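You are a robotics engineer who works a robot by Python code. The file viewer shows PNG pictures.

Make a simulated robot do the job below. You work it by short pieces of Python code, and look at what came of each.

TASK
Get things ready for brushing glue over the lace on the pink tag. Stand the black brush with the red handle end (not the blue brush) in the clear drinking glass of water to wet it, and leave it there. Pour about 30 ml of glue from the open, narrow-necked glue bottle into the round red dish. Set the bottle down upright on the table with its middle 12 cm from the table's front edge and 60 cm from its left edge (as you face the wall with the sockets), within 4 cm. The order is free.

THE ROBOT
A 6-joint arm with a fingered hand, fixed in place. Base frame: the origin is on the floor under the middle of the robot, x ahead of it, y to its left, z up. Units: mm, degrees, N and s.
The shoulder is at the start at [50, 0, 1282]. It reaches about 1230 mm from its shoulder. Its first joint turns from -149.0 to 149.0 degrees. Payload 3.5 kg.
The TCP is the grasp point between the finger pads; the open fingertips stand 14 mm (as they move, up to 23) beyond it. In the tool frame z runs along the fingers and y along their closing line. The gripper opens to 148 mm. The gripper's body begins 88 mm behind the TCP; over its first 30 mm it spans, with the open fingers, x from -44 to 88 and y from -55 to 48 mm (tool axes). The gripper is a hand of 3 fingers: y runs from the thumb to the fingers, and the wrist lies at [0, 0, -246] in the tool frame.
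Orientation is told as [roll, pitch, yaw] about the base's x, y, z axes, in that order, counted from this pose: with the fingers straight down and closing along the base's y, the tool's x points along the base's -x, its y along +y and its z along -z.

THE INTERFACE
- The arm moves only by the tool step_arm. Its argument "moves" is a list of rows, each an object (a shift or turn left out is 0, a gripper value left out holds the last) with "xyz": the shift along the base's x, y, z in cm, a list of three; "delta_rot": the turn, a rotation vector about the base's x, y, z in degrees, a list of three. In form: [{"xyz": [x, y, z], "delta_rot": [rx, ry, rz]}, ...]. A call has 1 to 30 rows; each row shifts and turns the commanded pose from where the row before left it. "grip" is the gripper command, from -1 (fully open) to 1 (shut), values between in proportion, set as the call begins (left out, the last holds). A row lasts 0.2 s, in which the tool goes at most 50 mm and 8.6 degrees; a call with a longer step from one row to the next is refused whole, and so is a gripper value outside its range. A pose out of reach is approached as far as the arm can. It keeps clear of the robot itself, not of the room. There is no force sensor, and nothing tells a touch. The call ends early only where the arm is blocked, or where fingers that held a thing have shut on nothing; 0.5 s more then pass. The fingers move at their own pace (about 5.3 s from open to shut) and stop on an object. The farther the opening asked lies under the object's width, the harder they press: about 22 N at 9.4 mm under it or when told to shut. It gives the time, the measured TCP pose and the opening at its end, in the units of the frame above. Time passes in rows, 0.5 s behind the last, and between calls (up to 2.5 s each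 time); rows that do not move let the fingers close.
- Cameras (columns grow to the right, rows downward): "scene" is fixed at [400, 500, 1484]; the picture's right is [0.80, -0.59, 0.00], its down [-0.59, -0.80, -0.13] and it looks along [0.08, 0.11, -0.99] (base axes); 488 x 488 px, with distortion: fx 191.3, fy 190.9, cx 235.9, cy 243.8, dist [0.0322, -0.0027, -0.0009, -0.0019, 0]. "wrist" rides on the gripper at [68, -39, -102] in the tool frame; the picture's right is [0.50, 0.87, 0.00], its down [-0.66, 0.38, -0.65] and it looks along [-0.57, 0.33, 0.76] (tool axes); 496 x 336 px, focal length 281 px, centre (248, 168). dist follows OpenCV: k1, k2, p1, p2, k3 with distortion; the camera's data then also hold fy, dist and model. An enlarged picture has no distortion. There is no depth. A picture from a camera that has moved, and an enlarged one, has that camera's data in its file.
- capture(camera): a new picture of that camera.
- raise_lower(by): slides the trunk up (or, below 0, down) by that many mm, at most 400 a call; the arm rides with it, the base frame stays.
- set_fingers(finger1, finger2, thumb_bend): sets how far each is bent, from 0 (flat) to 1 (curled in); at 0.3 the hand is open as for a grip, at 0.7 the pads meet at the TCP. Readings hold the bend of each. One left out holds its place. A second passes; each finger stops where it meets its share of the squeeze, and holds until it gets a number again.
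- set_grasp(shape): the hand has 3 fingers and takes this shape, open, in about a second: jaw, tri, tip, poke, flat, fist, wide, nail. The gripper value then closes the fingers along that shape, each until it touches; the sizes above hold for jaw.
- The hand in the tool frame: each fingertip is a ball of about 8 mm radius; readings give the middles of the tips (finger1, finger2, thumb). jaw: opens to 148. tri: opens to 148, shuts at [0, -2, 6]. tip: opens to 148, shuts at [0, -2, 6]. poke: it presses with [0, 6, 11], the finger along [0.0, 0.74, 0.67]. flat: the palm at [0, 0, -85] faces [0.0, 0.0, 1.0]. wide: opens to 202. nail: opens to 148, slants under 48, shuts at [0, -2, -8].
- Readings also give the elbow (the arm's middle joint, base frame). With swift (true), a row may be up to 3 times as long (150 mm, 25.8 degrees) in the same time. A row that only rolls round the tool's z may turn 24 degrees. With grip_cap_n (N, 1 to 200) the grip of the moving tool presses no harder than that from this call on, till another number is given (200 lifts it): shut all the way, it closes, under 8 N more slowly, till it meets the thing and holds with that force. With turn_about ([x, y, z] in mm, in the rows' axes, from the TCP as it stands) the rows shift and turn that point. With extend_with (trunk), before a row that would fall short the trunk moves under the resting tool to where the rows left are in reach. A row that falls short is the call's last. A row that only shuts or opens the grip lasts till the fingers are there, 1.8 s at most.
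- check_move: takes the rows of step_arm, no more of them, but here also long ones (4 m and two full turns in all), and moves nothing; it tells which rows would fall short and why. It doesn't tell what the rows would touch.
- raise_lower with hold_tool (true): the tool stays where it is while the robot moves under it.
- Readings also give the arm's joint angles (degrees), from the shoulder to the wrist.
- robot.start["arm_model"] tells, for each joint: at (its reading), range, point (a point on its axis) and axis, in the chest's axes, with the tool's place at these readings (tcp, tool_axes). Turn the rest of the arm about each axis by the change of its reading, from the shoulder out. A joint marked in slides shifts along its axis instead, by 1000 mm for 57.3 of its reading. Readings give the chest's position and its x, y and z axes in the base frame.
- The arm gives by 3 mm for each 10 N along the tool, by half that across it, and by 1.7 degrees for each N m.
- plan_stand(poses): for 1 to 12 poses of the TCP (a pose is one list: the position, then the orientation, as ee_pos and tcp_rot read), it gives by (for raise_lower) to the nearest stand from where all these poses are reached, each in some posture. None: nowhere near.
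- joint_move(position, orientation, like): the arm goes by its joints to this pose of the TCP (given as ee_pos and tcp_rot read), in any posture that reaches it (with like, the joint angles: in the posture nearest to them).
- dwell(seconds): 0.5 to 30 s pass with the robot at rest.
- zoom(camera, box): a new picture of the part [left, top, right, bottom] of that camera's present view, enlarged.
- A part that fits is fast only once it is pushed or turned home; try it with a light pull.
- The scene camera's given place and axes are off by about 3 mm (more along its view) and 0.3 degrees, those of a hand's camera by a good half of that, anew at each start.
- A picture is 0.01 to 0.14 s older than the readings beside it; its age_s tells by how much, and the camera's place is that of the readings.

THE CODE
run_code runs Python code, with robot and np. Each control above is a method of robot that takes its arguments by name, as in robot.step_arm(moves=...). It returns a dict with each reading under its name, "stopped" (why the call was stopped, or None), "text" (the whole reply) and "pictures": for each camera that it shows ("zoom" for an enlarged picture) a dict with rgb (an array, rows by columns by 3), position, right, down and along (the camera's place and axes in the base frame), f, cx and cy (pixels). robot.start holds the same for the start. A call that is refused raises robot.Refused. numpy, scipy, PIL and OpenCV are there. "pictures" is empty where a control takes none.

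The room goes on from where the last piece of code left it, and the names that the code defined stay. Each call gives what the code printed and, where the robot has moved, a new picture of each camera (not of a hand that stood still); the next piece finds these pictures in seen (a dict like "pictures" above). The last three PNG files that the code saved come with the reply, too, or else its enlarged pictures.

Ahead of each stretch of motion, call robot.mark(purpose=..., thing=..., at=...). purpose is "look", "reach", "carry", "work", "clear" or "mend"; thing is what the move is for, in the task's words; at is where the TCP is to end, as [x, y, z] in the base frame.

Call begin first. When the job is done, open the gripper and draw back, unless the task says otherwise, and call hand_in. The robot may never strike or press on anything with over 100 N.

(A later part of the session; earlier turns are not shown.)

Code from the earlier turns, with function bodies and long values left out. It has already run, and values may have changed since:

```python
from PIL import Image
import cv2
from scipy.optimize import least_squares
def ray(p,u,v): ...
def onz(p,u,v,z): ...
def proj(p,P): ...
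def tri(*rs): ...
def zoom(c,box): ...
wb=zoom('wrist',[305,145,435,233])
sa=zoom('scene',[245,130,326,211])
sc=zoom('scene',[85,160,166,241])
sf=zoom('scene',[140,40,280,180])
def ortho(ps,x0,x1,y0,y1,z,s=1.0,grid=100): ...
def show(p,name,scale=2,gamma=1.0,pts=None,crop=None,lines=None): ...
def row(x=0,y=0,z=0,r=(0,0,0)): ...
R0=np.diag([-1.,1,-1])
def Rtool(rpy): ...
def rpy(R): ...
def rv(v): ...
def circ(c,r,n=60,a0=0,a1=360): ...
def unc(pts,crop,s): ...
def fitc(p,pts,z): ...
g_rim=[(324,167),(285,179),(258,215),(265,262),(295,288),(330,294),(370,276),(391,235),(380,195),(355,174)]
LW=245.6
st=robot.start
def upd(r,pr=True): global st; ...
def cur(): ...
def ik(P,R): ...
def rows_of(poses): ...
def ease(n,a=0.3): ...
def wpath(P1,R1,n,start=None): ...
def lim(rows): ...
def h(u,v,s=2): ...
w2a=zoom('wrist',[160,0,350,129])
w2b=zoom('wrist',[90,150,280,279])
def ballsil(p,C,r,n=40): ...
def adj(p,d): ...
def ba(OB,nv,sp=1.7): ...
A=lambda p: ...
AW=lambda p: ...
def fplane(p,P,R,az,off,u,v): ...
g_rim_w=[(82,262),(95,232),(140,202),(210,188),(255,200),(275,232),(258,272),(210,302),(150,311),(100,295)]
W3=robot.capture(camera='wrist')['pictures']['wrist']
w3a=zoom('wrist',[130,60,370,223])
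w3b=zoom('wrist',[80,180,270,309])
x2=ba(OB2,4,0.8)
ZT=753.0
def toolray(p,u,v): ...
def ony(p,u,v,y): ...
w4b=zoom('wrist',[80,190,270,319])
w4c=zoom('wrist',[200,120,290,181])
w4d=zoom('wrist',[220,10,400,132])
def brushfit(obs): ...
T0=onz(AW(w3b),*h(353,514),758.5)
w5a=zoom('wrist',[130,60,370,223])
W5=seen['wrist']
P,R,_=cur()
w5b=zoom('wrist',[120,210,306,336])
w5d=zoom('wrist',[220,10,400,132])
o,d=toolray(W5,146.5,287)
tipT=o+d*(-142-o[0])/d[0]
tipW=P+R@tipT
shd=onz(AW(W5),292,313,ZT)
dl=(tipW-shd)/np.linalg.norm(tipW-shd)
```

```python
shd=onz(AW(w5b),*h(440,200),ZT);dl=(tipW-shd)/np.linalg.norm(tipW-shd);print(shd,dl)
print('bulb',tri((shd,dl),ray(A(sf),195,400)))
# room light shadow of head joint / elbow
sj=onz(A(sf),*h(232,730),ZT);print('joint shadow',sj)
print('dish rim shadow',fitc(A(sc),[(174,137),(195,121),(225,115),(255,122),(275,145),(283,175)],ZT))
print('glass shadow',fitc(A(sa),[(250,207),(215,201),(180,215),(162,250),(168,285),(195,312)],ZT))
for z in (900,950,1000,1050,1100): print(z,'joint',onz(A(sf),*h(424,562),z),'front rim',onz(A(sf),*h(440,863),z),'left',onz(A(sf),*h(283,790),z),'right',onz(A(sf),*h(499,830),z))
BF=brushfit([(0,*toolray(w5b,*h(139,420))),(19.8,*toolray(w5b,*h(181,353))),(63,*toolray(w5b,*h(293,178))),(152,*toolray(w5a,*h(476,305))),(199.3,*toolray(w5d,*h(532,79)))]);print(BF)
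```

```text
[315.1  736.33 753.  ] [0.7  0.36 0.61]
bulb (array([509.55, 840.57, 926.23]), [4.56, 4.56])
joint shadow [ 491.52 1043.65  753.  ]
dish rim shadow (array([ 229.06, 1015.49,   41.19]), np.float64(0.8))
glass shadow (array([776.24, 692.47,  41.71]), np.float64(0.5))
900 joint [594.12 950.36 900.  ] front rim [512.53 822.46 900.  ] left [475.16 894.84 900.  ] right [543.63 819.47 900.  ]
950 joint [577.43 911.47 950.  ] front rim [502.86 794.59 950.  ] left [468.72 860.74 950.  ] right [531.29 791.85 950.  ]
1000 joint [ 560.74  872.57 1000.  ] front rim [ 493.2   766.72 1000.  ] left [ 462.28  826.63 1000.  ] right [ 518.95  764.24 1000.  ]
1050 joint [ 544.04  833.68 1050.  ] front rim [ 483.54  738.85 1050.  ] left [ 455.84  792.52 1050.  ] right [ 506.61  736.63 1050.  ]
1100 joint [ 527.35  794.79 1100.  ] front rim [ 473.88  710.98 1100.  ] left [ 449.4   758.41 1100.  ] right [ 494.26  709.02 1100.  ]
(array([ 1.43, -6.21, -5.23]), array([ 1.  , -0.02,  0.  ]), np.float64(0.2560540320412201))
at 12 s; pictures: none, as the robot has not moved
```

```python
print('g rim',[(z,fitc(A(sa),g_rim,z)[0],fitc(AW(wb),g_rim_w,z)[0]) for z in (842,844,846)])
print('g base',fitc(A(sa),[(226,300),(232,322),(250,342),(280,351),(310,341),(328,322)],ZT+1))
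show(sa,'a.png',5,1,crop=(210,160,400,360))
def Rpose(psi,beta,roll=0):
    c,s=np.cos(np.radians(beta)),np.sin(np.radians(beta));z=np.array([c,0,-s]);x=np.array([s,0,c])
    return rv([0,0,psi])@np.stack([x,np.cross(z,x),z],1)@rv([0,0,roll])
GL=np.array([787.3,647.3]);psi=10;beta=31
Rq=Rpose(psi,beta);tipT=BF[0]-143*BF[1];e=np.array([np.cos(np.radians(psi)),np.sin(np.radians(psi))])
tipgoal=np.r_[GL-23*e,868];Pq=tipgoal-Rq@tipT;Wq=Pq-LW*Rq[:,2];print(tipT,Pq,Wq,ik(Pq,Rq))
P,R,Wc=cur();up=Wq[2]-Wc[2]
ps=wpath(Pq,Rq,22,start=(P+[0,0,up],R,Wc+[0,0,up]));print(up,lim(rows_of(ps)))
for p,r in ps: print(p,p+r@tipT,ik(p,r))
```

```text
g rim [(842, array([788.61, 648.18,  39.58]), array([788.78, 649.15,  39.56])), (844, array([787.39, 647.71,  39.46]), array([787.3 , 646.99,  39.29])), (846, array([786.17, 647.24,  39.33]), array([785.82, 644.84,  39.02]))]
g base (array([787.17, 648.13,  34.92]), np.float64(0.62))
[-141.52   -2.72   -5.58] [841.62 654.12 986.43] [ 634.3   617.56 1112.93] [ -46.59  850.17 1112.93  -44.77  -46.51  145.24]
89.33111708316164 (np.float64(34.499442311133805), np.float64(7.02131059055386))
[319.9  614.7  867.33] [349.11 753.19 873.15] [ -66.18  671.21 1112.93    0.31  -89.97 -103.02]
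[323.49 613.28 867.33] [351.01 752.15 872.5 ] [ -66.01  672.11 1112.93   -0.13  -90.14 -103.87]
[334.15 609.21 867.42] [356.68 749.03 870.62] [ -65.52  674.78 1112.93   -1.44  -90.6  -106.39]
[351.54 603.02 867.87] [366.08 743.93 867.7 ] [ -64.74  679.18 1112.93   -3.6   -91.2  -110.44]
[374.99 595.51 869.02] [379.07 737.02 864.05] [ -63.73  685.16 1112.93   -6.52  -91.71 -115.8 ]
[403.44 587.67 871.22] [395.34 728.66 860.05] [ -62.55  692.53 1112.93  -10.04  -91.89 -122.15]
[435.36 580.48 874.64] [414.3  719.34 856.11] [ -61.29  700.97 1112.93  -13.93  -91.57 -129.09]
[468.88 574.74 879.23] [435.1  709.72 852.62] [ -60.01  710.06 1112.93  -17.9   -90.67 -136.18]
[502.67 570.82 884.84] [457.03 700.26 849.76] [ -58.76  719.5  1112.93  -21.75  -89.23 -143.13]
[536.48 568.77 891.37] [480.06 691.1  847.58] [ -57.55  729.27 1112.93  -25.42  -87.26 -149.91]
[570.09 568.63 898.72] [504.09 682.4  846.11] [ -56.37  739.36 1112.93  -28.87  -84.83 -156.5 ]
[603.25 570.41 906.79] [529.06 674.29 845.37] [ -55.22  749.75 1112.93  -32.04  -81.96 -162.9 ]
[635.75 574.08 915.45] [554.84 666.88 845.38] [ -54.1   760.44 1112.93  -34.93  -78.72 -169.12]
[667.37 579.6  924.58] [581.33 660.3  846.14] [ -53.02  771.4  1112.93  -37.49  -75.14 -175.17]
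[697.91 586.87 934.04] [608.41 654.64 847.63] [ -51.96  782.64 1112.93  -39.73  -71.28  178.91]
[727.18 595.8  943.68] [635.94 649.99 849.83] [ -50.94  794.13 1112.93  -41.62  -67.19  173.07]
[755.01 606.25 953.36] [663.77 646.43 852.71] [ -49.94  805.87 1112.93  -43.13  -62.9   167.26]
[780.4  617.65 962.61] [690.82 644.07 856.1 ] [ -49.01  817.43 1112.93  -44.2   -58.62  161.61]
[802.1  628.99 970.83] [715.42 642.88 859.65] [ -48.18  828.12 1112.93  -44.81  -54.65  156.38]
[819.34 639.18 977.54] [736.1  642.6  862.96] [ -47.51  837.27 1112.93  -45.02  -51.25  151.85]
[831.72 647.22 982.46] [751.7  642.83 865.65] [ -47.    844.27 1112.93  -44.97  -48.67  148.3 ]
[839.15 652.35 985.44] [761.37 643.16 867.4 ] [ -46.69  848.67 1112.93  -44.83  -47.05  146.03]
[841.62 654.12 986.43] [764.65 643.31 868.  ] [ -46.59  850.17 1112.93  -44.77  -46.51  145.24]
at 12 s; pictures: a.png
```

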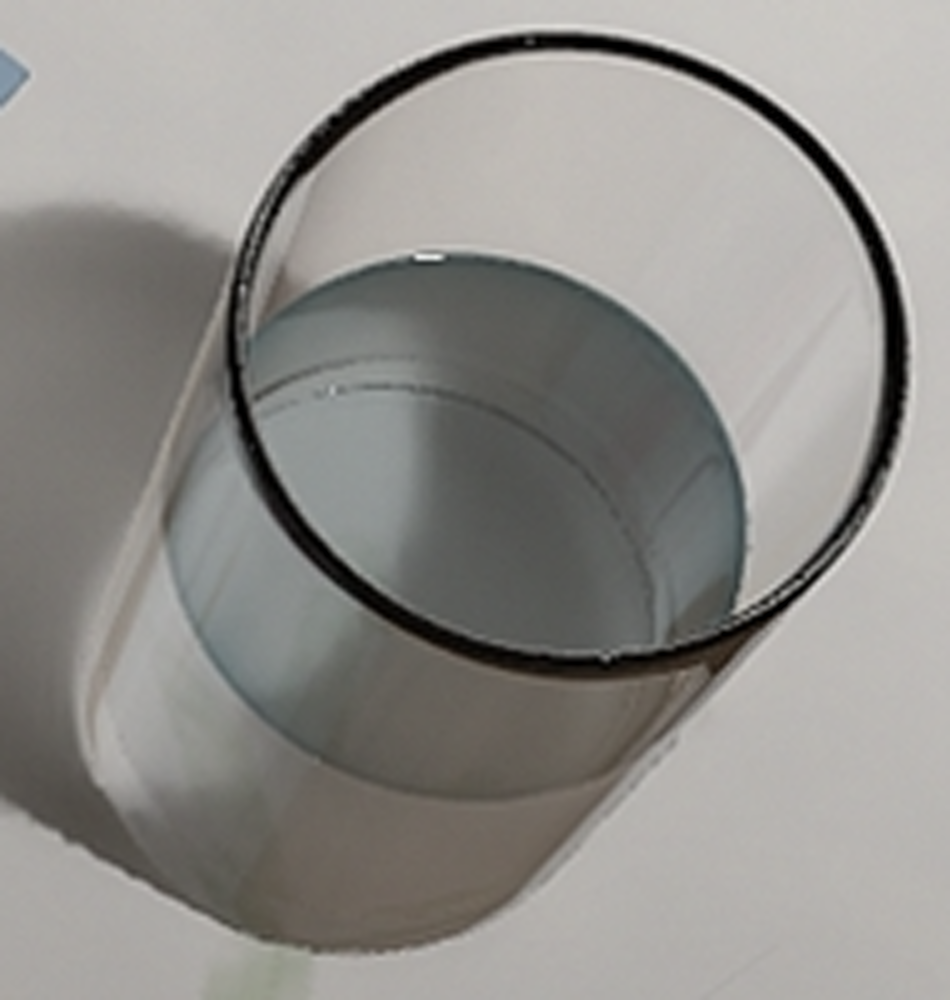

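```python
def fk(W,j5,j6,j7):
    az=np.degrees(np.arctan2(W[1],W[0]-50))
    R=rv([0,0,az])@rv([j5,0,0])@rv([0,-(j6+90),0])@rv([0,0,-j7-90])@R0
    return np.array(W)+LW*R[:,2],R
def jpath(P1,R1,n,start=None,a=0.3,via=None):
    P0,Ra,Wa=start or cur();Wb=np.array(P1,float)-LW*R1[:,2];Wb[2]=Wa[2]
    q0=ik(P0,Ra)[3:];q1=ik(np.array(P1,float),R1)[3:];out=[]
    for s in ease(n,a):
        if via is None: W=Wa+(Wb-Wa)*s
        else: W=(1-s)**2*Wa+2*s*(1-s)*np.r_[via,Wa[2]]+s*s*Wb
        out.append(fk(W,*(q0+(q1-q0)*s)))
    return out
wat=unc([(430,251),(300,293),(175,500),(200,640),(330,765),(480,800),(620,768),(748,530),(700,385),(580,283)],(210,160),5)
inb=unc([(260,400),(320,367),(390,354),(470,364)],(210,160),5)
for z in (790,795,800): print('water',z,fitc(A(sa),wat,z))
for z in (756,759,762): print('inner bottom',z,[np.linalg.norm(onz(A(sa),*p,z)[:2]-GL).round(1) for p in inb])
GL=np.array([787.3,647.6]);psi=62;beta=31
Rq=Rpose(psi,beta);e=np.array([np.cos(np.radians(psi)),np.sin(np.radians(psi))])
tipgoal=np.r_[GL-22*e,872];Pq=tipgoal-Rq@tipT;Wq=Pq-LW*Rq[:,2];print(Pq,Wq,ik(Pq,Rq))
P,R,Wc=cur();up=Wq[2]-Wc[2]
ps=jpath(Pq,Rq,30,start=(P+[0,0,up],R,Wc+[0,0,up]),a=.2);print(up,lim(rows_of(ps)))
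for p,r in ps[::2]:
    t=p+r@tipT;print(p,t,np.linalg.norm(t[:2]-GL).round(),ik(p,r))
```

```text
water 790 (array([794.43, 650.48,  36.52]), np.float64(0.64))
water 795 (array([791.58, 649.38,  36.26]), np.float64(0.63))
water 800 (array([788.72, 648.29,  36.  ]), np.float64(0.63))
inner bottom 756 [np.float64(43.4), np.float64(46.8), np.float64(48.9), np.float64(50.1)]
inner bottom 759 [np.float64(42.1), np.float64(45.2), np.float64(47.2), np.float64(48.2)]
inner bottom 762 [np.float64(40.8), np.float64(43.6), np.float64(45.4), np.float64(46.3)]
[815.84 695.48 990.43] [ 717.    509.61 1116.93] [ -37.38  839.4  1116.93   34.73  -38.81   48.34]
93.33111708316164 (np.float64(23.575790072379622), np.float64(7.845077022886423))
[319.9  614.7  871.33] [349.11 753.19 877.15] 451.0 [ -66.18  671.21 1116.93    0.31  -89.97 -103.02]
[326.96 617.84 871.41] [365.14 753.99 879.94] 435.0 [ -65.49  672.55 1116.93    1.    -88.95  -99.99]
[346.91 626.49 872.19] [408.79 753.02 887.32] 393.0 [ -63.62  676.69 1116.93    2.88  -86.15  -91.72]
[375.76 638.31 874.62] [466.85 744.65 896.12] 335.0 [ -61.11  683.49 1116.93    5.45  -82.33  -80.43]
[407.89 650.39 878.81] [523.68 728.42 902.73] 276.0 [ -58.55  691.97 1116.93    8.14  -78.35  -68.63]
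[442.06 661.89 884.63] [574.81 706.5  905.93] 221.0 [ -56.05  701.79 1116.93   10.82  -74.36  -56.83]
[478.2  672.49 891.99] [618.94 681.39 905.39] 172.0 [ -53.63  712.91 1116.93   13.5   -70.37  -45.04]
[516.22 681.89 900.81] [655.46 655.83 901.29] 132.0 [ -51.28  725.26 1116.93   16.18  -66.38  -33.24]
[555.97 689.82 910.98] [684.46 632.54 894.32] 104.0 [ -49.02  738.78 1116.93   18.87  -62.4   -21.44]
[597.28 696.03 922.35] [706.74 613.95 885.61] 87.0 [ -46.84  753.42 1116.93   21.55  -58.41   -9.65]
[639.95 700.3  934.78] [723.7  601.93 876.66] 78.0 [ -44.75  769.1  1116.93   24.23  -54.42    2.15]
[683.76 702.45 948.11] [737.21 597.65 869.19] 71.0 [ -42.75  785.76 1116.93   26.91  -50.43   13.95]
[728.49 702.35 962.16] [749.4 601.4 865. ] 60.0 [ -40.83  803.35 1116.93   29.6   -46.45   25.74]
[771.96 700.03 976.13] [761.88 611.99 865.61] 44.0 [ -39.07  821.   1116.93   32.17  -42.63   37.04]
[804.05 696.92 986.58] [772.58 623.38 869.66] 28.0 [ -37.82  834.4  1116.93   34.05  -39.83   45.31]
[815.84 695.48 990.43] [776.97 628.18 872.  ] 22.0 [ -37.38  839.4  1116.93   34.73  -38.81   48.34]
at 12 s; pictures: none, as the robot has not moved
```

```python
robot.mark(purpose='carry',thing='black brush with the red handle end',at=[816.,695.,887.])
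upd(robot.raise_lower(by=float(round(up))))
ps=jpath(Pq,Rq,30,a=.2);rows=rows_of(ps);print(lim(rows))
ck=robot.check_move(moves=rows)['text'];print(ck)
if 'would fall short: row' not in ck:
    upd(robot.step_arm(moves=rows))
    s6=zoom('scene',[255,95,355,195]);show(s6,'a.png',2,.8)
    w6=zoom('wrist',[60,170,305,336]);show(w6,'b.png',2,.8)
```

```text
{'stopped': None, 'time_s': 14.1, 'ee_pos': [318.9, 614.5, 870.9], 'tcp_rot': [0.2, -0.1, 79.2], 'finger_gap': 4.8, 'bend': [0.74, 0.74, 0.6], 'fingertips': [[6.7, 5.5, -8.8], [-6.1, 5.1, -8.1], [0.2, -13.9, -7.5]], 'joint angles': [-66.2, 0.0, 6.5, 6.8, 0.1, -90.0, -103.0], 'chest position': [-0.6, 1.1, 1117.1]}
(np.float64(23.625607159037116), np.float64(7.846299511262951))
every row is in reach
fingertips at the last pose, as now bent (base frame): [[820.0, 690.0, 1001.0], [817.0, 684.0, 990.0], [801.0, 695.0, 995.0]]
{'stopped': 'stopped in row 6: the held thing left the tool; the commanded pose is now the measured one', 'time_s': 15.7, 'ee_pos': [374.3, 636.8, 874.8], 'tcp_rot': [6.2, -6.1, 52.2], 'finger_gap': 0.3, 'bend': [0.74, 0.74, 0.64], 'fingertips': [[7.5, 2.6, -6.7], [-6.5, 3.6, -5.9], [-0.8, -7.9, -7.1]], 'joint angles': [-61.3, 0.0, 6.9, 7.1, 5.2, -83.0, -81.6], 'chest position': [-0.1, 0.4, 1117.8]}
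at 16 s; pictures: scene, wrist, a.png, b.png
```

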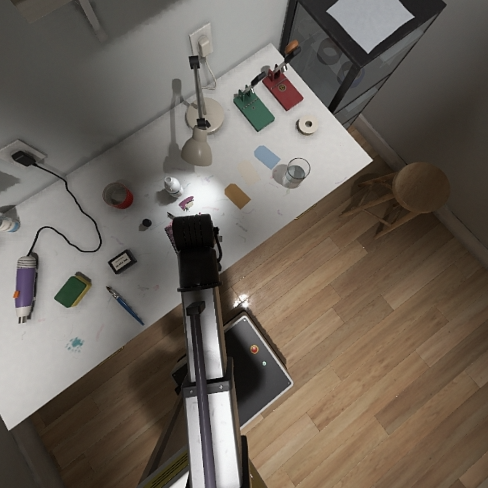

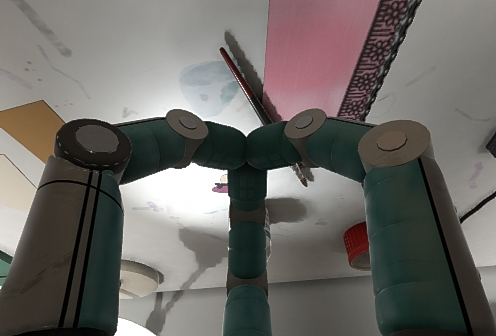

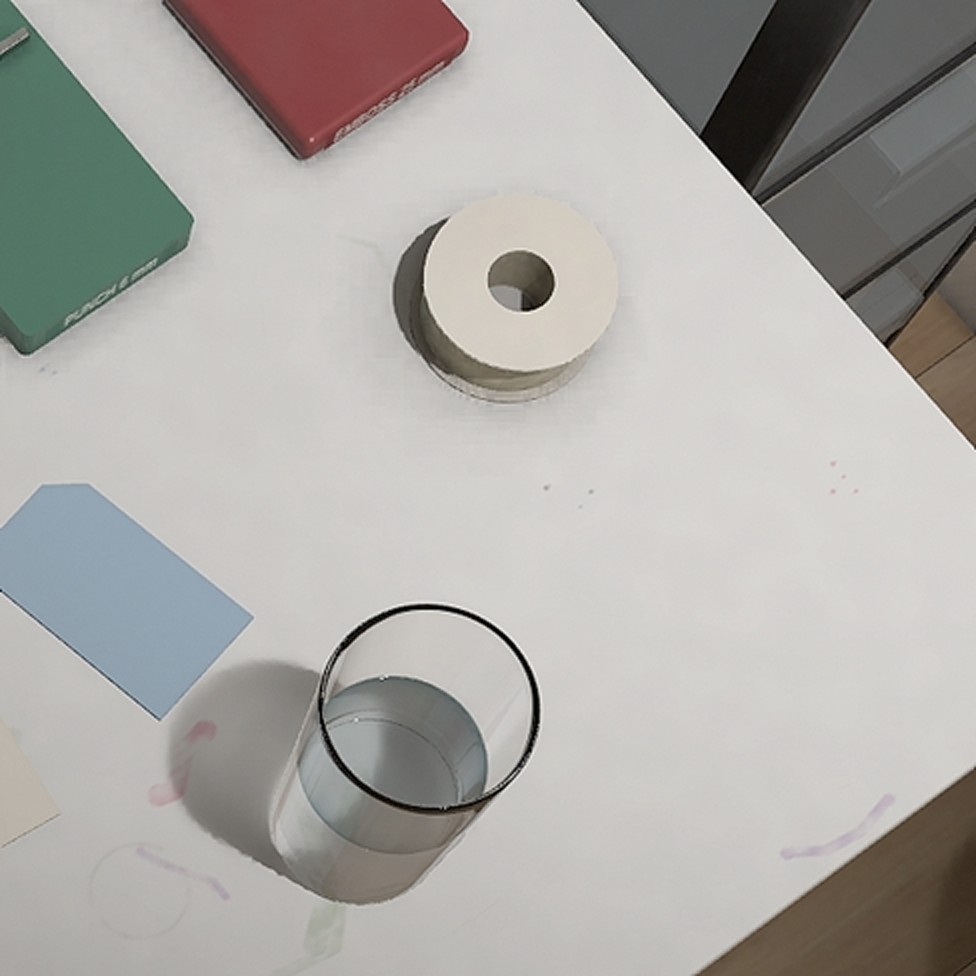

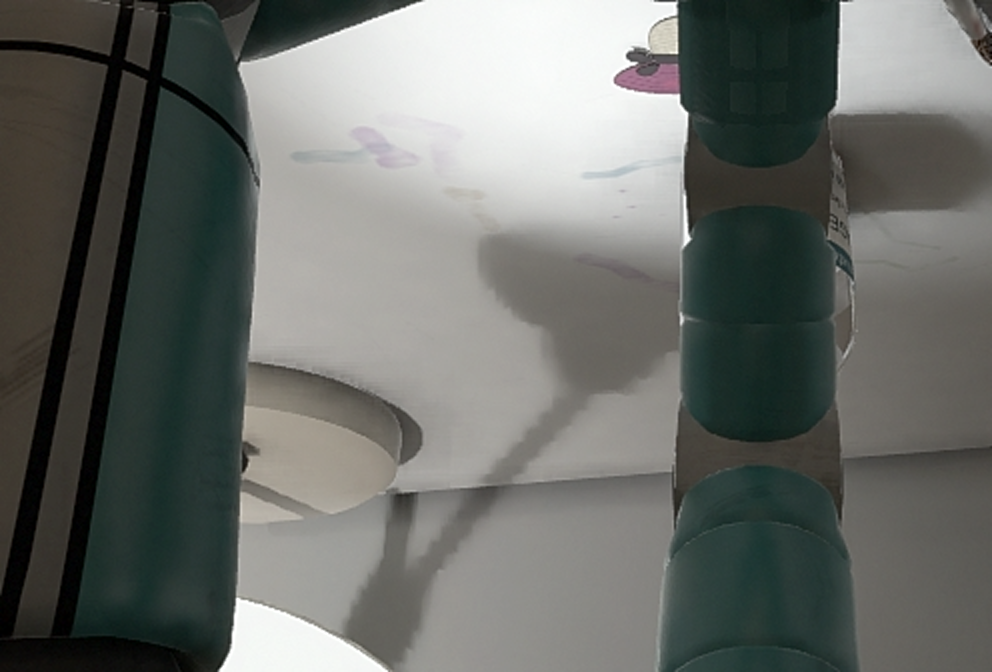

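```python
W6=robot.capture(camera='wrist')['pictures']['wrist']
w6a=zoom('wrist',[140,30,390,200]);show(w6a,'a.png',2,.8)
s6a=zoom('scene',[145,175,226,256]);show(s6a,'b.png',2,.8)
ortho([AW(W6),AW(w6a)],220,520,580,900,758,3,grid=50).save('c.png')
```

```text
at 16 s; pictures: a.png, b.png, c.png
```

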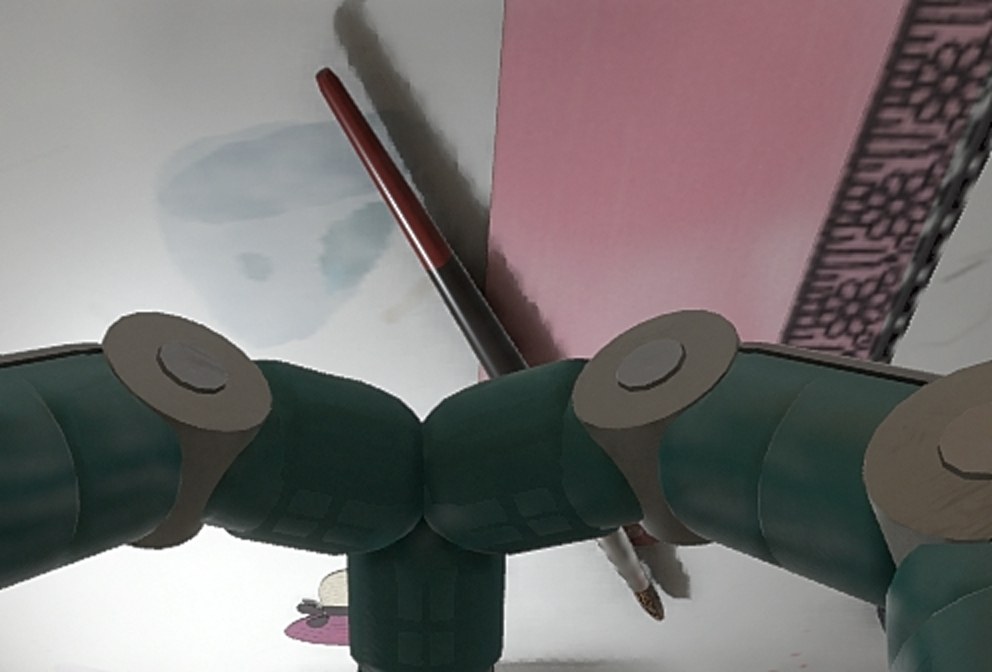

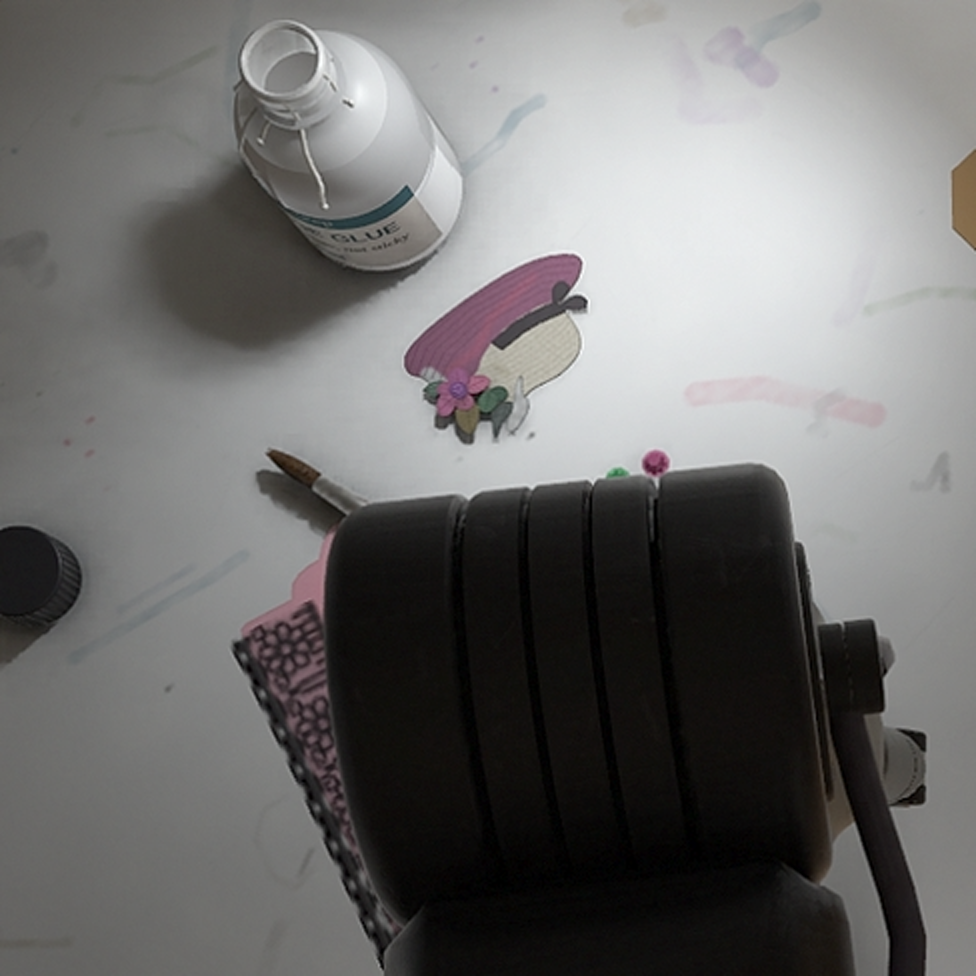

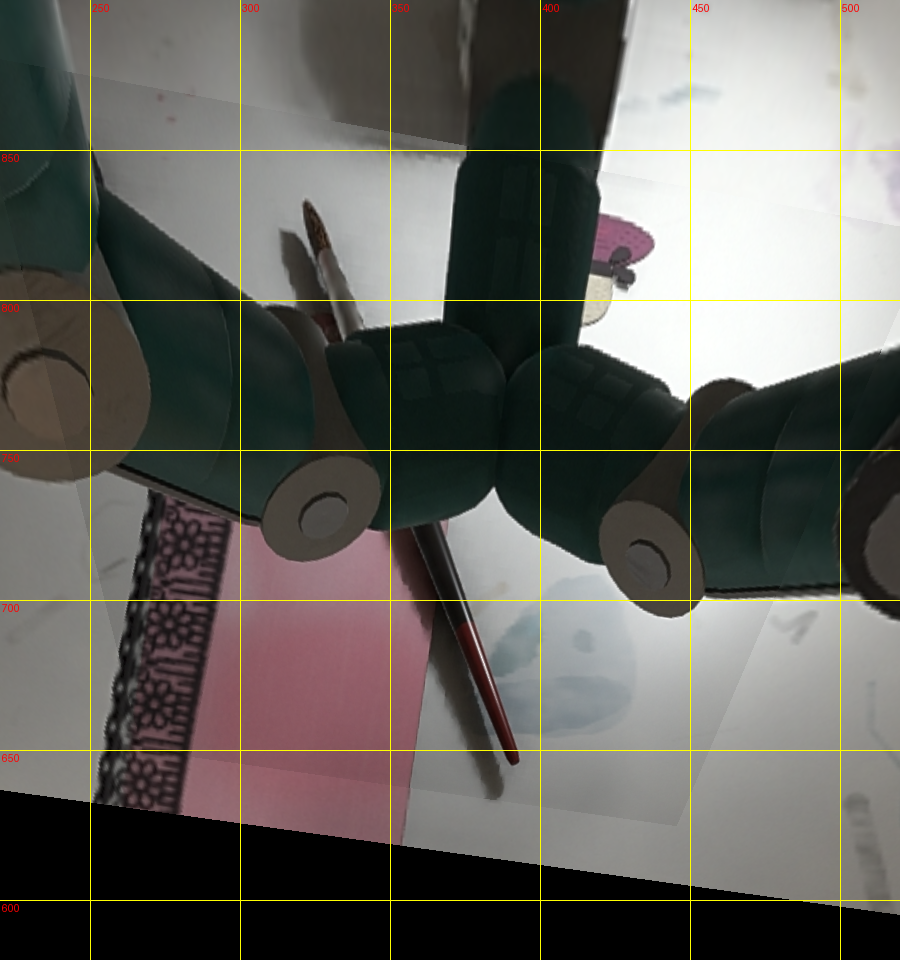

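```python
zb=758.5
Bt=onz(AW(w6a),*h(661,620),zb);Be=onz(AW(w6a),*h(323,70),zb);print(Bt,Be,np.linalg.norm(Bt-Be),onz(A(s6a),*h(266,451),zb))
bd=(Be-Bt)/np.linalg.norm(Be-Bt);yaw=np.degrees(np.arctan2(-bd[1],-bd[0]))
G=Be-bd*(199.5-102);Rg=Rtool([0,0,yaw]);Pg=G+5.5*Rg[:,1];print(G,yaw,Pg,ik(Pg,Rg))
rows=rows_of(jpath(Pg,Rg,10));print(lim(rows))
robot.mark(purpose='mend',thing='black brush with the red handle end',at=[float(Pg[0]),float(Pg[1]),752.5])
upd(robot.step_arm(moves=rows,grip=0.59))
upd(robot.raise_lower(by=float(round(768-st['ee_pos'][2]))))
W7=robot.capture(camera='wrist')['pictures']['wrist']
w7a=zoom('wrist',[130,60,370,223]);show(w7a,'a.png',2,.6)
w7b=zoom('wrist',[110,170,300,299]);show(w7b,'b.png',2,1)
```

```text
[321.66 832.62 758.5 ] [391.23 645.23 758.5 ] 199.88850893930444 [317.32 830.69 758.5 ]
[357.29 736.63 758.5 ] 110.36650079493364 [352.14 734.72 758.5 ] [ -67.65  794.41 1004.1     0.    -90.   -132.72]
(np.float64(12.793884140998216), np.float64(7.491838619871416))
{'stopped': None, 'time_s': 18.1, 'ee_pos': [351.5, 734.9, 872.0], 'tcp_rot': [0.0, 0.0, 110.5], 'finger_gap': 28.7, 'bend': [0.67, 0.67, 0.55], 'fingertips': [[20.0, 10.3, -7.9], [-19.6, 11.7, -8.0], [-0.3, -22.1, -8.6]], 'joint angles': [-67.7, 0.0, 10.0, 10.3, 0.0, -90.1, -132.8], 'chest position': [-0.2, 0.2, 1117.7]}
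{'stopped': None, 'time_s': 19.9, 'ee_pos': [351.2, 734.6, 768.1], 'tcp_rot': [0.0, 0.0, 110.4], 'finger_gap': 28.7, 'bend': [0.67, 0.67, 0.55], 'fingertips': [[20.0, 10.3, -7.9], [-19.6, 11.7, -8.0], [-0.3, -22.1, -8.6]], 'joint angles': [-67.7, 0.0, 10.0, 10.3, 0.0, -90.1, -132.8], 'chest position': [-0.4, 1.4, 1012.9]}
at 20 s; pictures: scene, wrist, a.png, b.png
```

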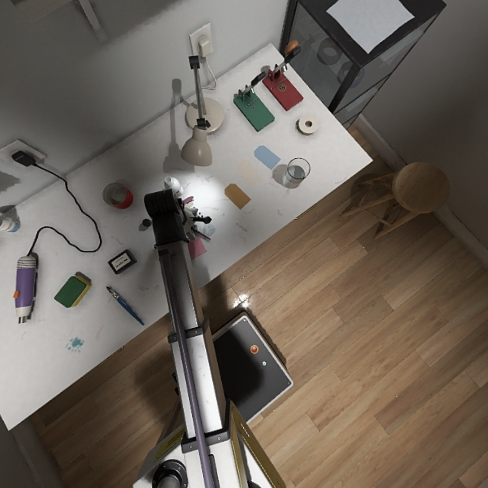

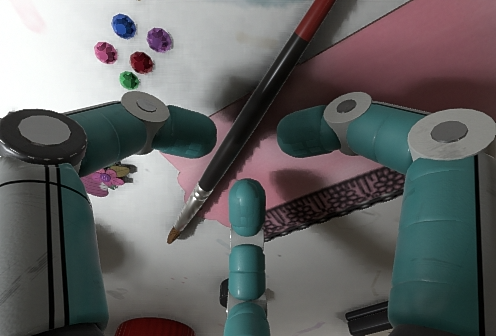

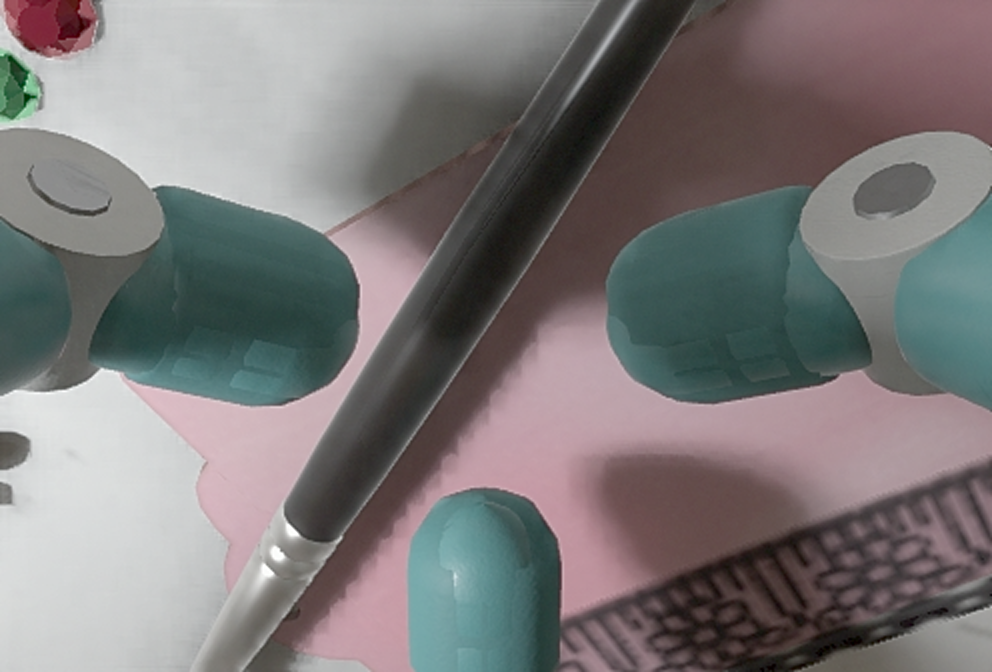

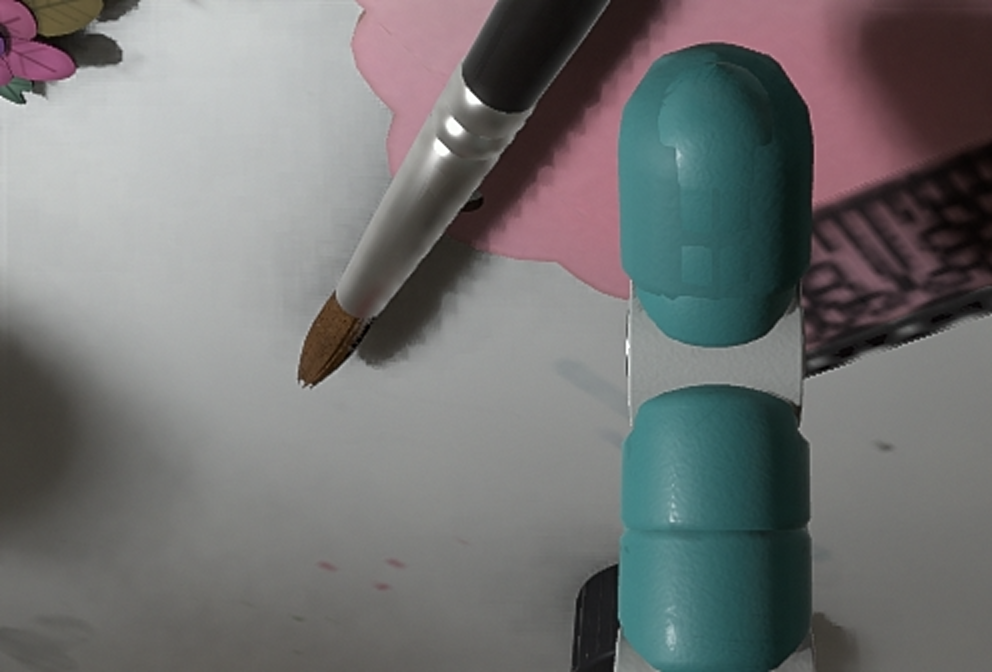

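```python
P,R,_=cur()
for zb in (757,758.5,760):
  for p,uv in [(w7a,h(648,0)),(w7a,h(460,296)),(w7a,h(315,518)),(w7b,h(305,388))]:
    m=onz(AW(p),*uv,zb);print(zb,m,R.T@(m-P))
w7c=zoom('wrist',[70,0,230,108]);show(w7c,'a.png',2,1)
w7d=zoom('wrist',[240,0,400,108]);show(w7d,'b.png',2,.6)
for n,uv in [('blue',(124,26)),('purple',(160,41)),('green',(129,81))]: print(n,onz(AW(W7),*uv,754.5))
print(x2[37:].reshape(-1,3)[-3:])
```

```text
757 [369.33 700.73 757.  ] [38.07 -5.18 11.1 ]
757 [354.86 736.84 757.  ] [-0.82 -4.21 11.1 ]
757 [339.9  775.46 757.  ] [-42.23  -3.65  11.1 ]
757 [315.79 836.5  757.  ] [-107.86   -2.33   11.1 ]
758.5 [369.88 700.54 758.5 ] [38.44 -5.63  9.6 ]
758.5 [355.6  736.17 758.5 ] [ 0.06 -4.67  9.6 ]
758.5 [340.84 774.28 758.5 ] [-40.8   -4.12   9.6 ]
758.5 [317.05 834.51 758.5 ] [-105.55   -2.82    9.6 ]
760 [370.43 700.35 760.  ] [38.8  -6.08  8.1 ]
760 [356.34 735.5  760.  ] [ 0.94 -5.13  8.1 ]
760 [341.78 773.1  760.  ] [-39.37  -4.59   8.1 ]
760 [318.31 832.52 760.  ] [-103.25   -3.3     8.1 ]
blue [417.99 741.39 754.5 ]
purple [405.89 735.15 754.5 ]
green [403.84 758.36 754.5 ]
[[421.94 725.39 754.95]
 [402.6  756.49 754.97]
 [404.93 733.27 754.96]]
at 20 s; pictures: a.png, b.png
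```

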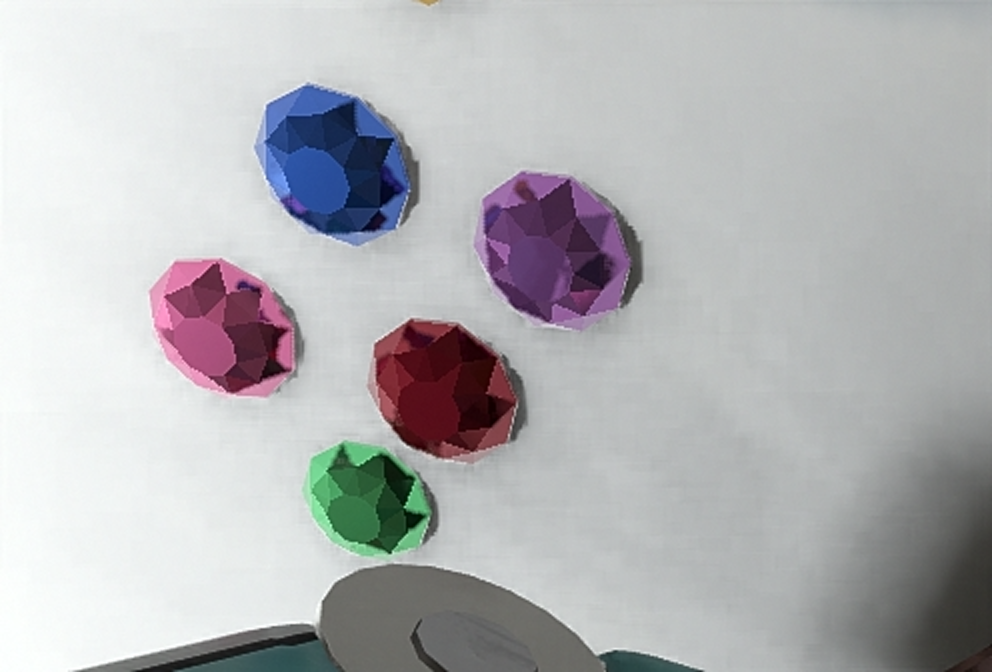

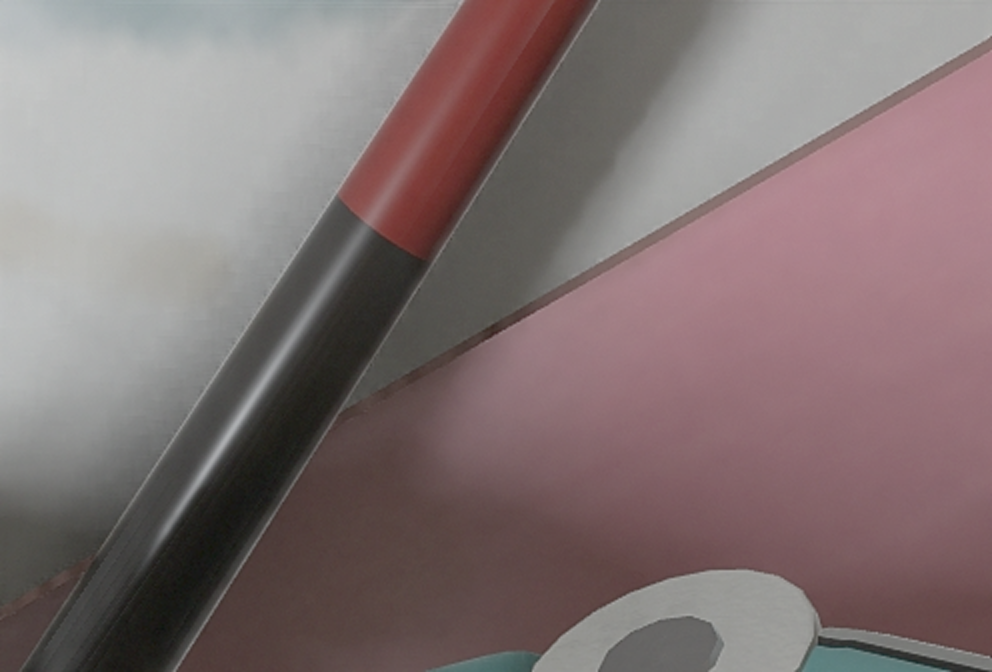

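```python
upd(robot.raise_lower(by=-15.5))
w8z=zoom('wrist',[130,60,370,223]);show(w8z,'z.png',2,.6)
upd(robot.step_arm(moves=[row()],grip=1,grip_cap_n=5))
w8a=zoom('wrist',[130,60,370,223]);show(w8a,'a.png',2,.6)
w8c=zoom('wrist',[200,120,290,181]);show(w8c,'c.png',2,.5)
```

```text
{'stopped': None, 'time_s': 20.6, 'ee_pos': [350.9, 735.1, 752.6], 'tcp_rot': [0.0, 0.0, 110.4], 'finger_gap': 28.7, 'bend': [0.67, 0.67, 0.55], 'fingertips': [[20.0, 10.3, -7.9], [-19.6, 11.7, -8.0], [-0.3, -22.1, -8.6]], 'joint angles': [-67.7, 0.0, 10.0, 10.3, 0.0, -90.1, -132.8], 'chest position': [-0.3, 0.4, 997.6]}
{'stopped': None, 'time_s': 22.6, 'ee_pos': [351.6, 735.0, 752.8], 'tcp_rot': [0.0, 0.1, 110.4], 'finger_gap': 8.0, 'bend': [0.74, 0.75, 0.6], 'fingertips': [[8.5, 5.9, -9.1], [-4.8, 4.9, -8.3], [-0.2, -15.2, -7.9]], 'joint angles': [-67.7, 0.0, 10.0, 10.3, 0.0, -90.1, -132.8], 'chest position': [-0.3, 0.4, 998.1]}
at 23 s; pictures: scene, wrist, z.png, a.png, c.png
```

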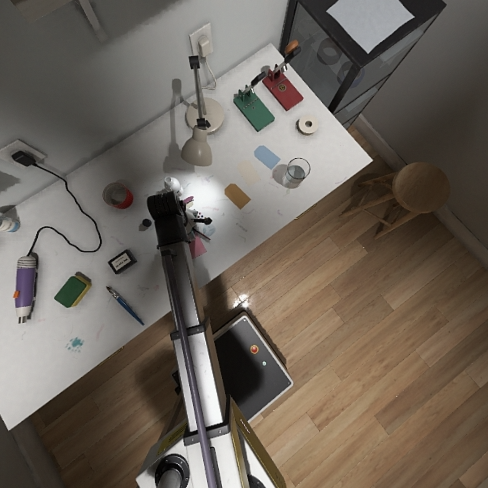

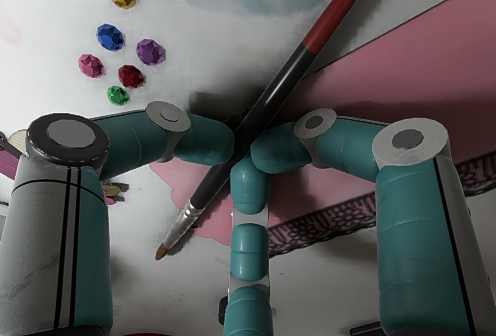

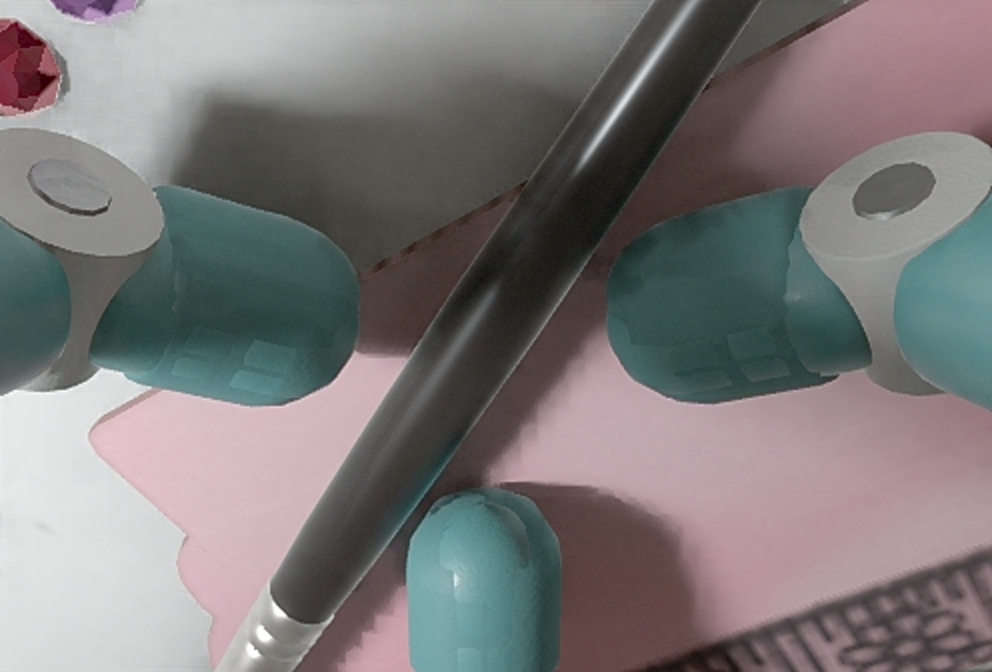

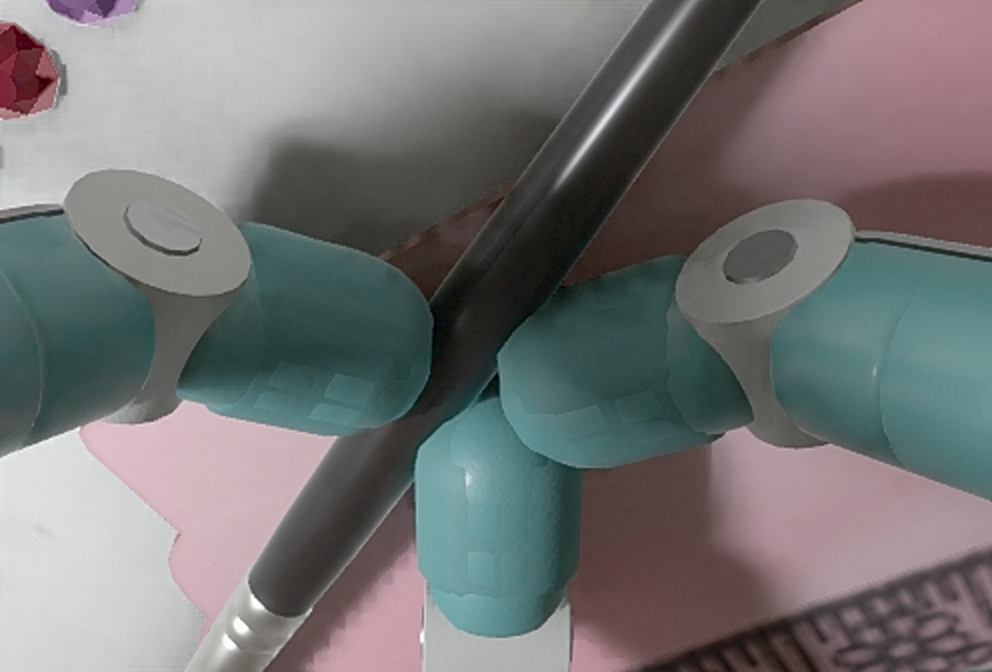

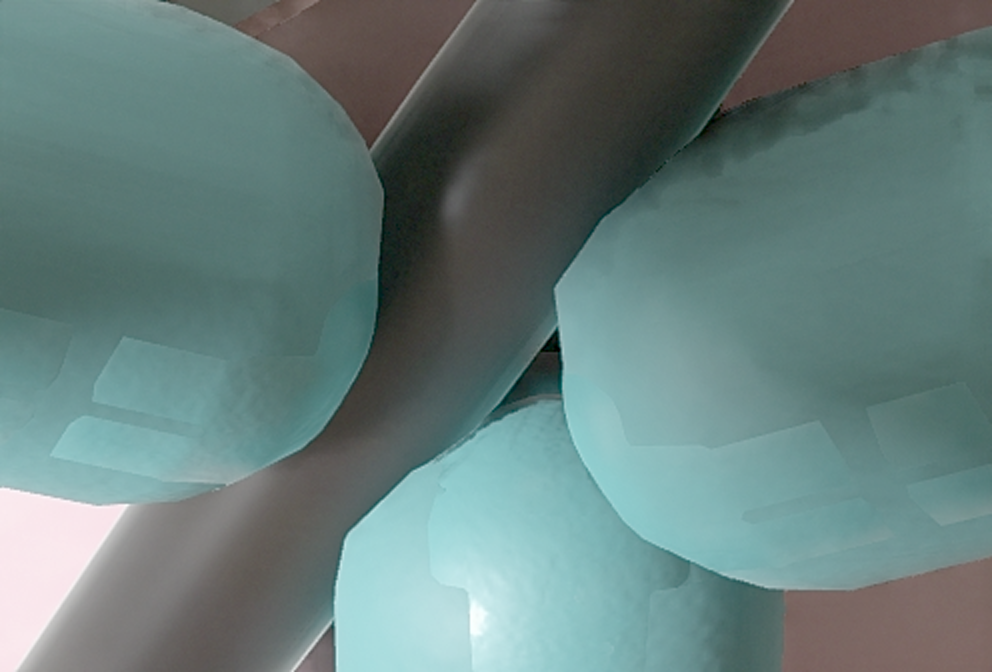

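```python
W8=seen['wrist']
w8b=zoom('wrist',[110,170,300,299]);w8d=zoom('wrist',[240,0,400,108])
robot.mark(purpose='carry',thing='black brush with the red handle end',at=[805.,680.,870.])
upd(robot.raise_lower(by=30))
w9a=zoom('wrist',[130,60,370,223]);w9b=zoom('wrist',[110,170,300,299]);w9d=zoom('wrist',[240,0,400,108])
def side(ps,name,g=.7,s=1):
    im=np.concatenate([(255*(p['rgb']/255.)**g).astype(np.uint8) for p in ps],1)
    Image.fromarray(cv2.resize(im,None,fx=s,fy=s,interpolation=cv2.INTER_CUBIC)).save(name)
side([w8a,w9a],'a.png');side([w8b,w9b],'b.png');side([w8d,w9d],'c.png')
```

```text
{'stopped': None, 'time_s': 23.6, 'ee_pos': [351.8, 734.4, 782.9], 'tcp_rot': [0.0, 0.1, 110.4], 'finger_gap': 7.9, 'bend': [0.74, 0.75, 0.59], 'fingertips': [[8.5, 5.9, -9.1], [-4.8, 4.9, -8.3], [-0.2, -15.2, -7.9]], 'joint angles': [-67.7, 0.0, 10.0, 10.3, 0.0, -90.1, -132.8], 'chest position': [0.3, -0.7, 1028.0]}
at 24 s; pictures: scene, wrist, a.png, b.png, c.png
```

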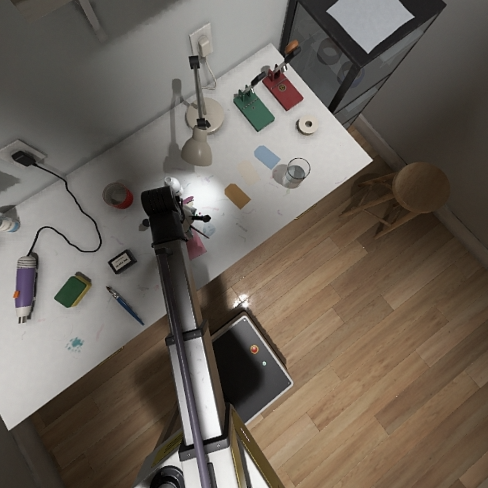

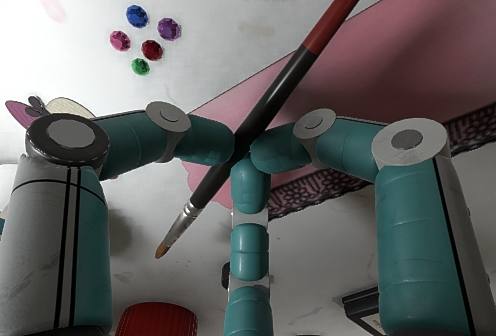

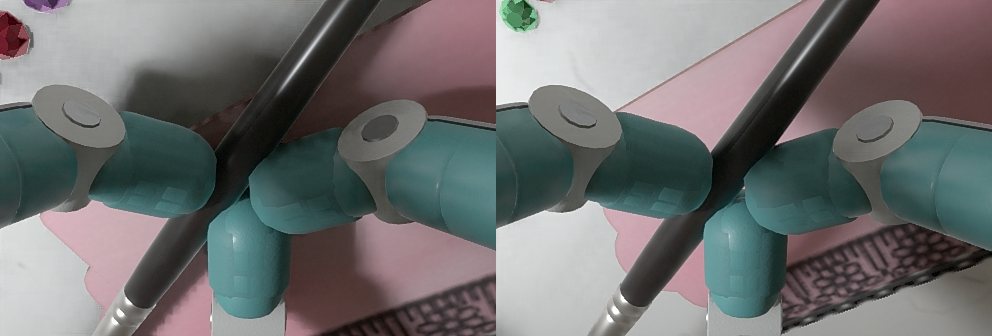

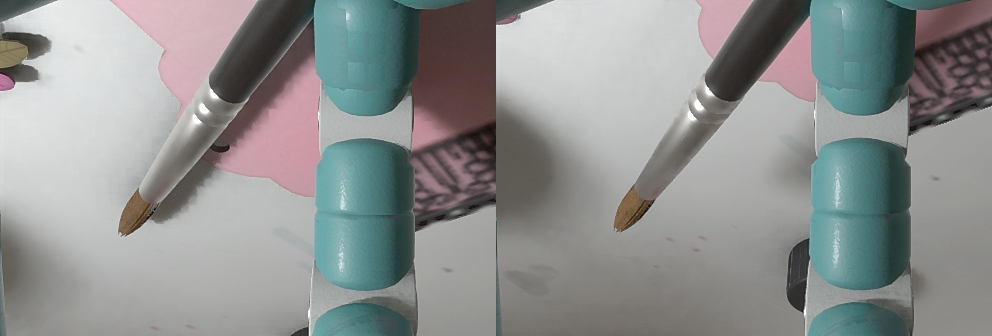

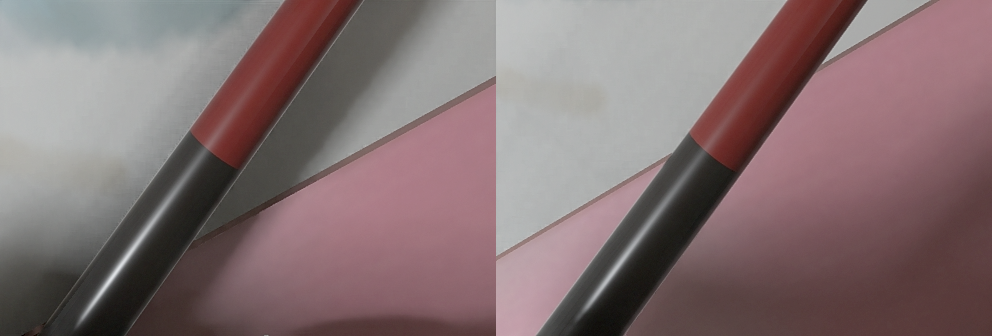

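```python
BF=brushfit([(0,*toolray(w9b,121,231)),(19.8,*toolray(w9b,146,193)),(63,*toolray(w9b,228,85)),(152,*toolray(w9d,218,152))]);print(BF)
tipT=BF[0]-143*BF[1];bdT=BF[1];print(tipT,tipT+104*bdT)
def finger_pts(chain,az):
    e=np.array([np.cos(np.radians(az)),np.sin(np.radians(az)),0]);out=[]
    for (a,b) in zip(chain[:-1],chain[1:]):
        for t in np.linspace(0,1,6):
            r,z=np.array(a)*(1-t)+np.array(b)*t;out.append(e*r+[0,0,z])
    return np.array(out)
ch_open=[(40,-88),(61,-47.5),(44,-18),(22,-8.5)];ch_shut=[(40,-88),(53,-44),(33,-17),(9,-8.5)]
FP=np.concatenate([finger_pts(c,a) for c in (ch_open,ch_shut) for a in (30,150,-90)])
def gdist(Q):
    r=np.hypot(Q[:,0],Q[:,1]);z=Q[:,2];a=np.array([34,0]);b=np.array([39.3,91]);q=np.stack([r,z],1)
    t=np.clip((q-a)@(b-a)/((b-a)@(b-a)),0,1);return np.linalg.norm(q-a-t[:,None]*(b-a),axis=1)-1.2
ss=np.linspace(0,200,41);BP=tipT+ss[:,None]*bdT;BR=np.interp(ss,[0,10,63,95,152,200],[2,4,4.5,5,3.5,2.5])
res=[]
for beta in range(10,60,5):
  for roll in range(-40,41,10):
    Rr=Rpose(0,beta,roll);F=(FP-tipT)@Rr.T;B=(BP-tipT)@Rr.T;best=None
    for tx in range(-30,31,3):
      for ty in range(-30,31,3):
        if np.hypot(tx,ty)>28: continue
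        for hz in range(14,60,2):
            t=np.array([tx,ty,hz])
            if gdist(F+t).min()-10>4 and (gdist(B+t)-BR).min()>3.5:
                Bq=B+t;m=Bq[:,2]<91
                if np.hypot(Bq[m,0],Bq[m,1]).max()<38 and (best is None or hz<best[2]): best=(tx,ty,hz)
                break
    if best: res.append((best[2],beta,roll,best))
res.sort();print(res[:25])
```

```text
(array([41.34, -6.82, -5.63]), array([ 1.  ,  0.02, -0.01]), np.float64(0.39381568507434395))
[-101.62   -9.81   -3.79] [ 2.35 -7.64 -5.13]
[(24, 10, 0, (-3, -27, 24)), (26, 10, 10, (-21, -15, 26)), (28, 15, 0, (0, -24, 28)), (28, 15, 10, (-21, -15, 28)), (30, 10, 20, (-21, -3, 30)), (30, 20, 0, (-12, -24, 30)), (30, 20, 10, (-21, -15, 30)), (32, 15, 20, (-27, -3, 32)), (32, 20, -30, (-9, -9, 32)), (32, 25, -30, (-24, -12, 32)), (32, 25, -20, (-9, 0, 32)), (32, 25, 0, (-12, -24, 32)), (32, 25, 10, (-21, -15, 32)), (32, 30, -30, (-24, -12, 32)), (32, 30, -20, (-18, 0, 32)), (32, 35, -20, (-27, 0, 32)), (34, 10, -10, (-6, -27, 34)), (34, 15, -40, (-18, -21, 34)), (34, 15, -30, (-3, -9, 34)), (34, 15, -20, (6, 0, 34)), (34, 15, -10, (6, -27, 34)), (34, 20, -40, (-12, -24, 34)), (34, 20, -20, (-9, 6, 34)), (34, 20, -10, (3, -27, 34)), (34, 20, 20, (-27, -3, 34))]
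at 24 s; pictures: none, as the robot has not moved
```

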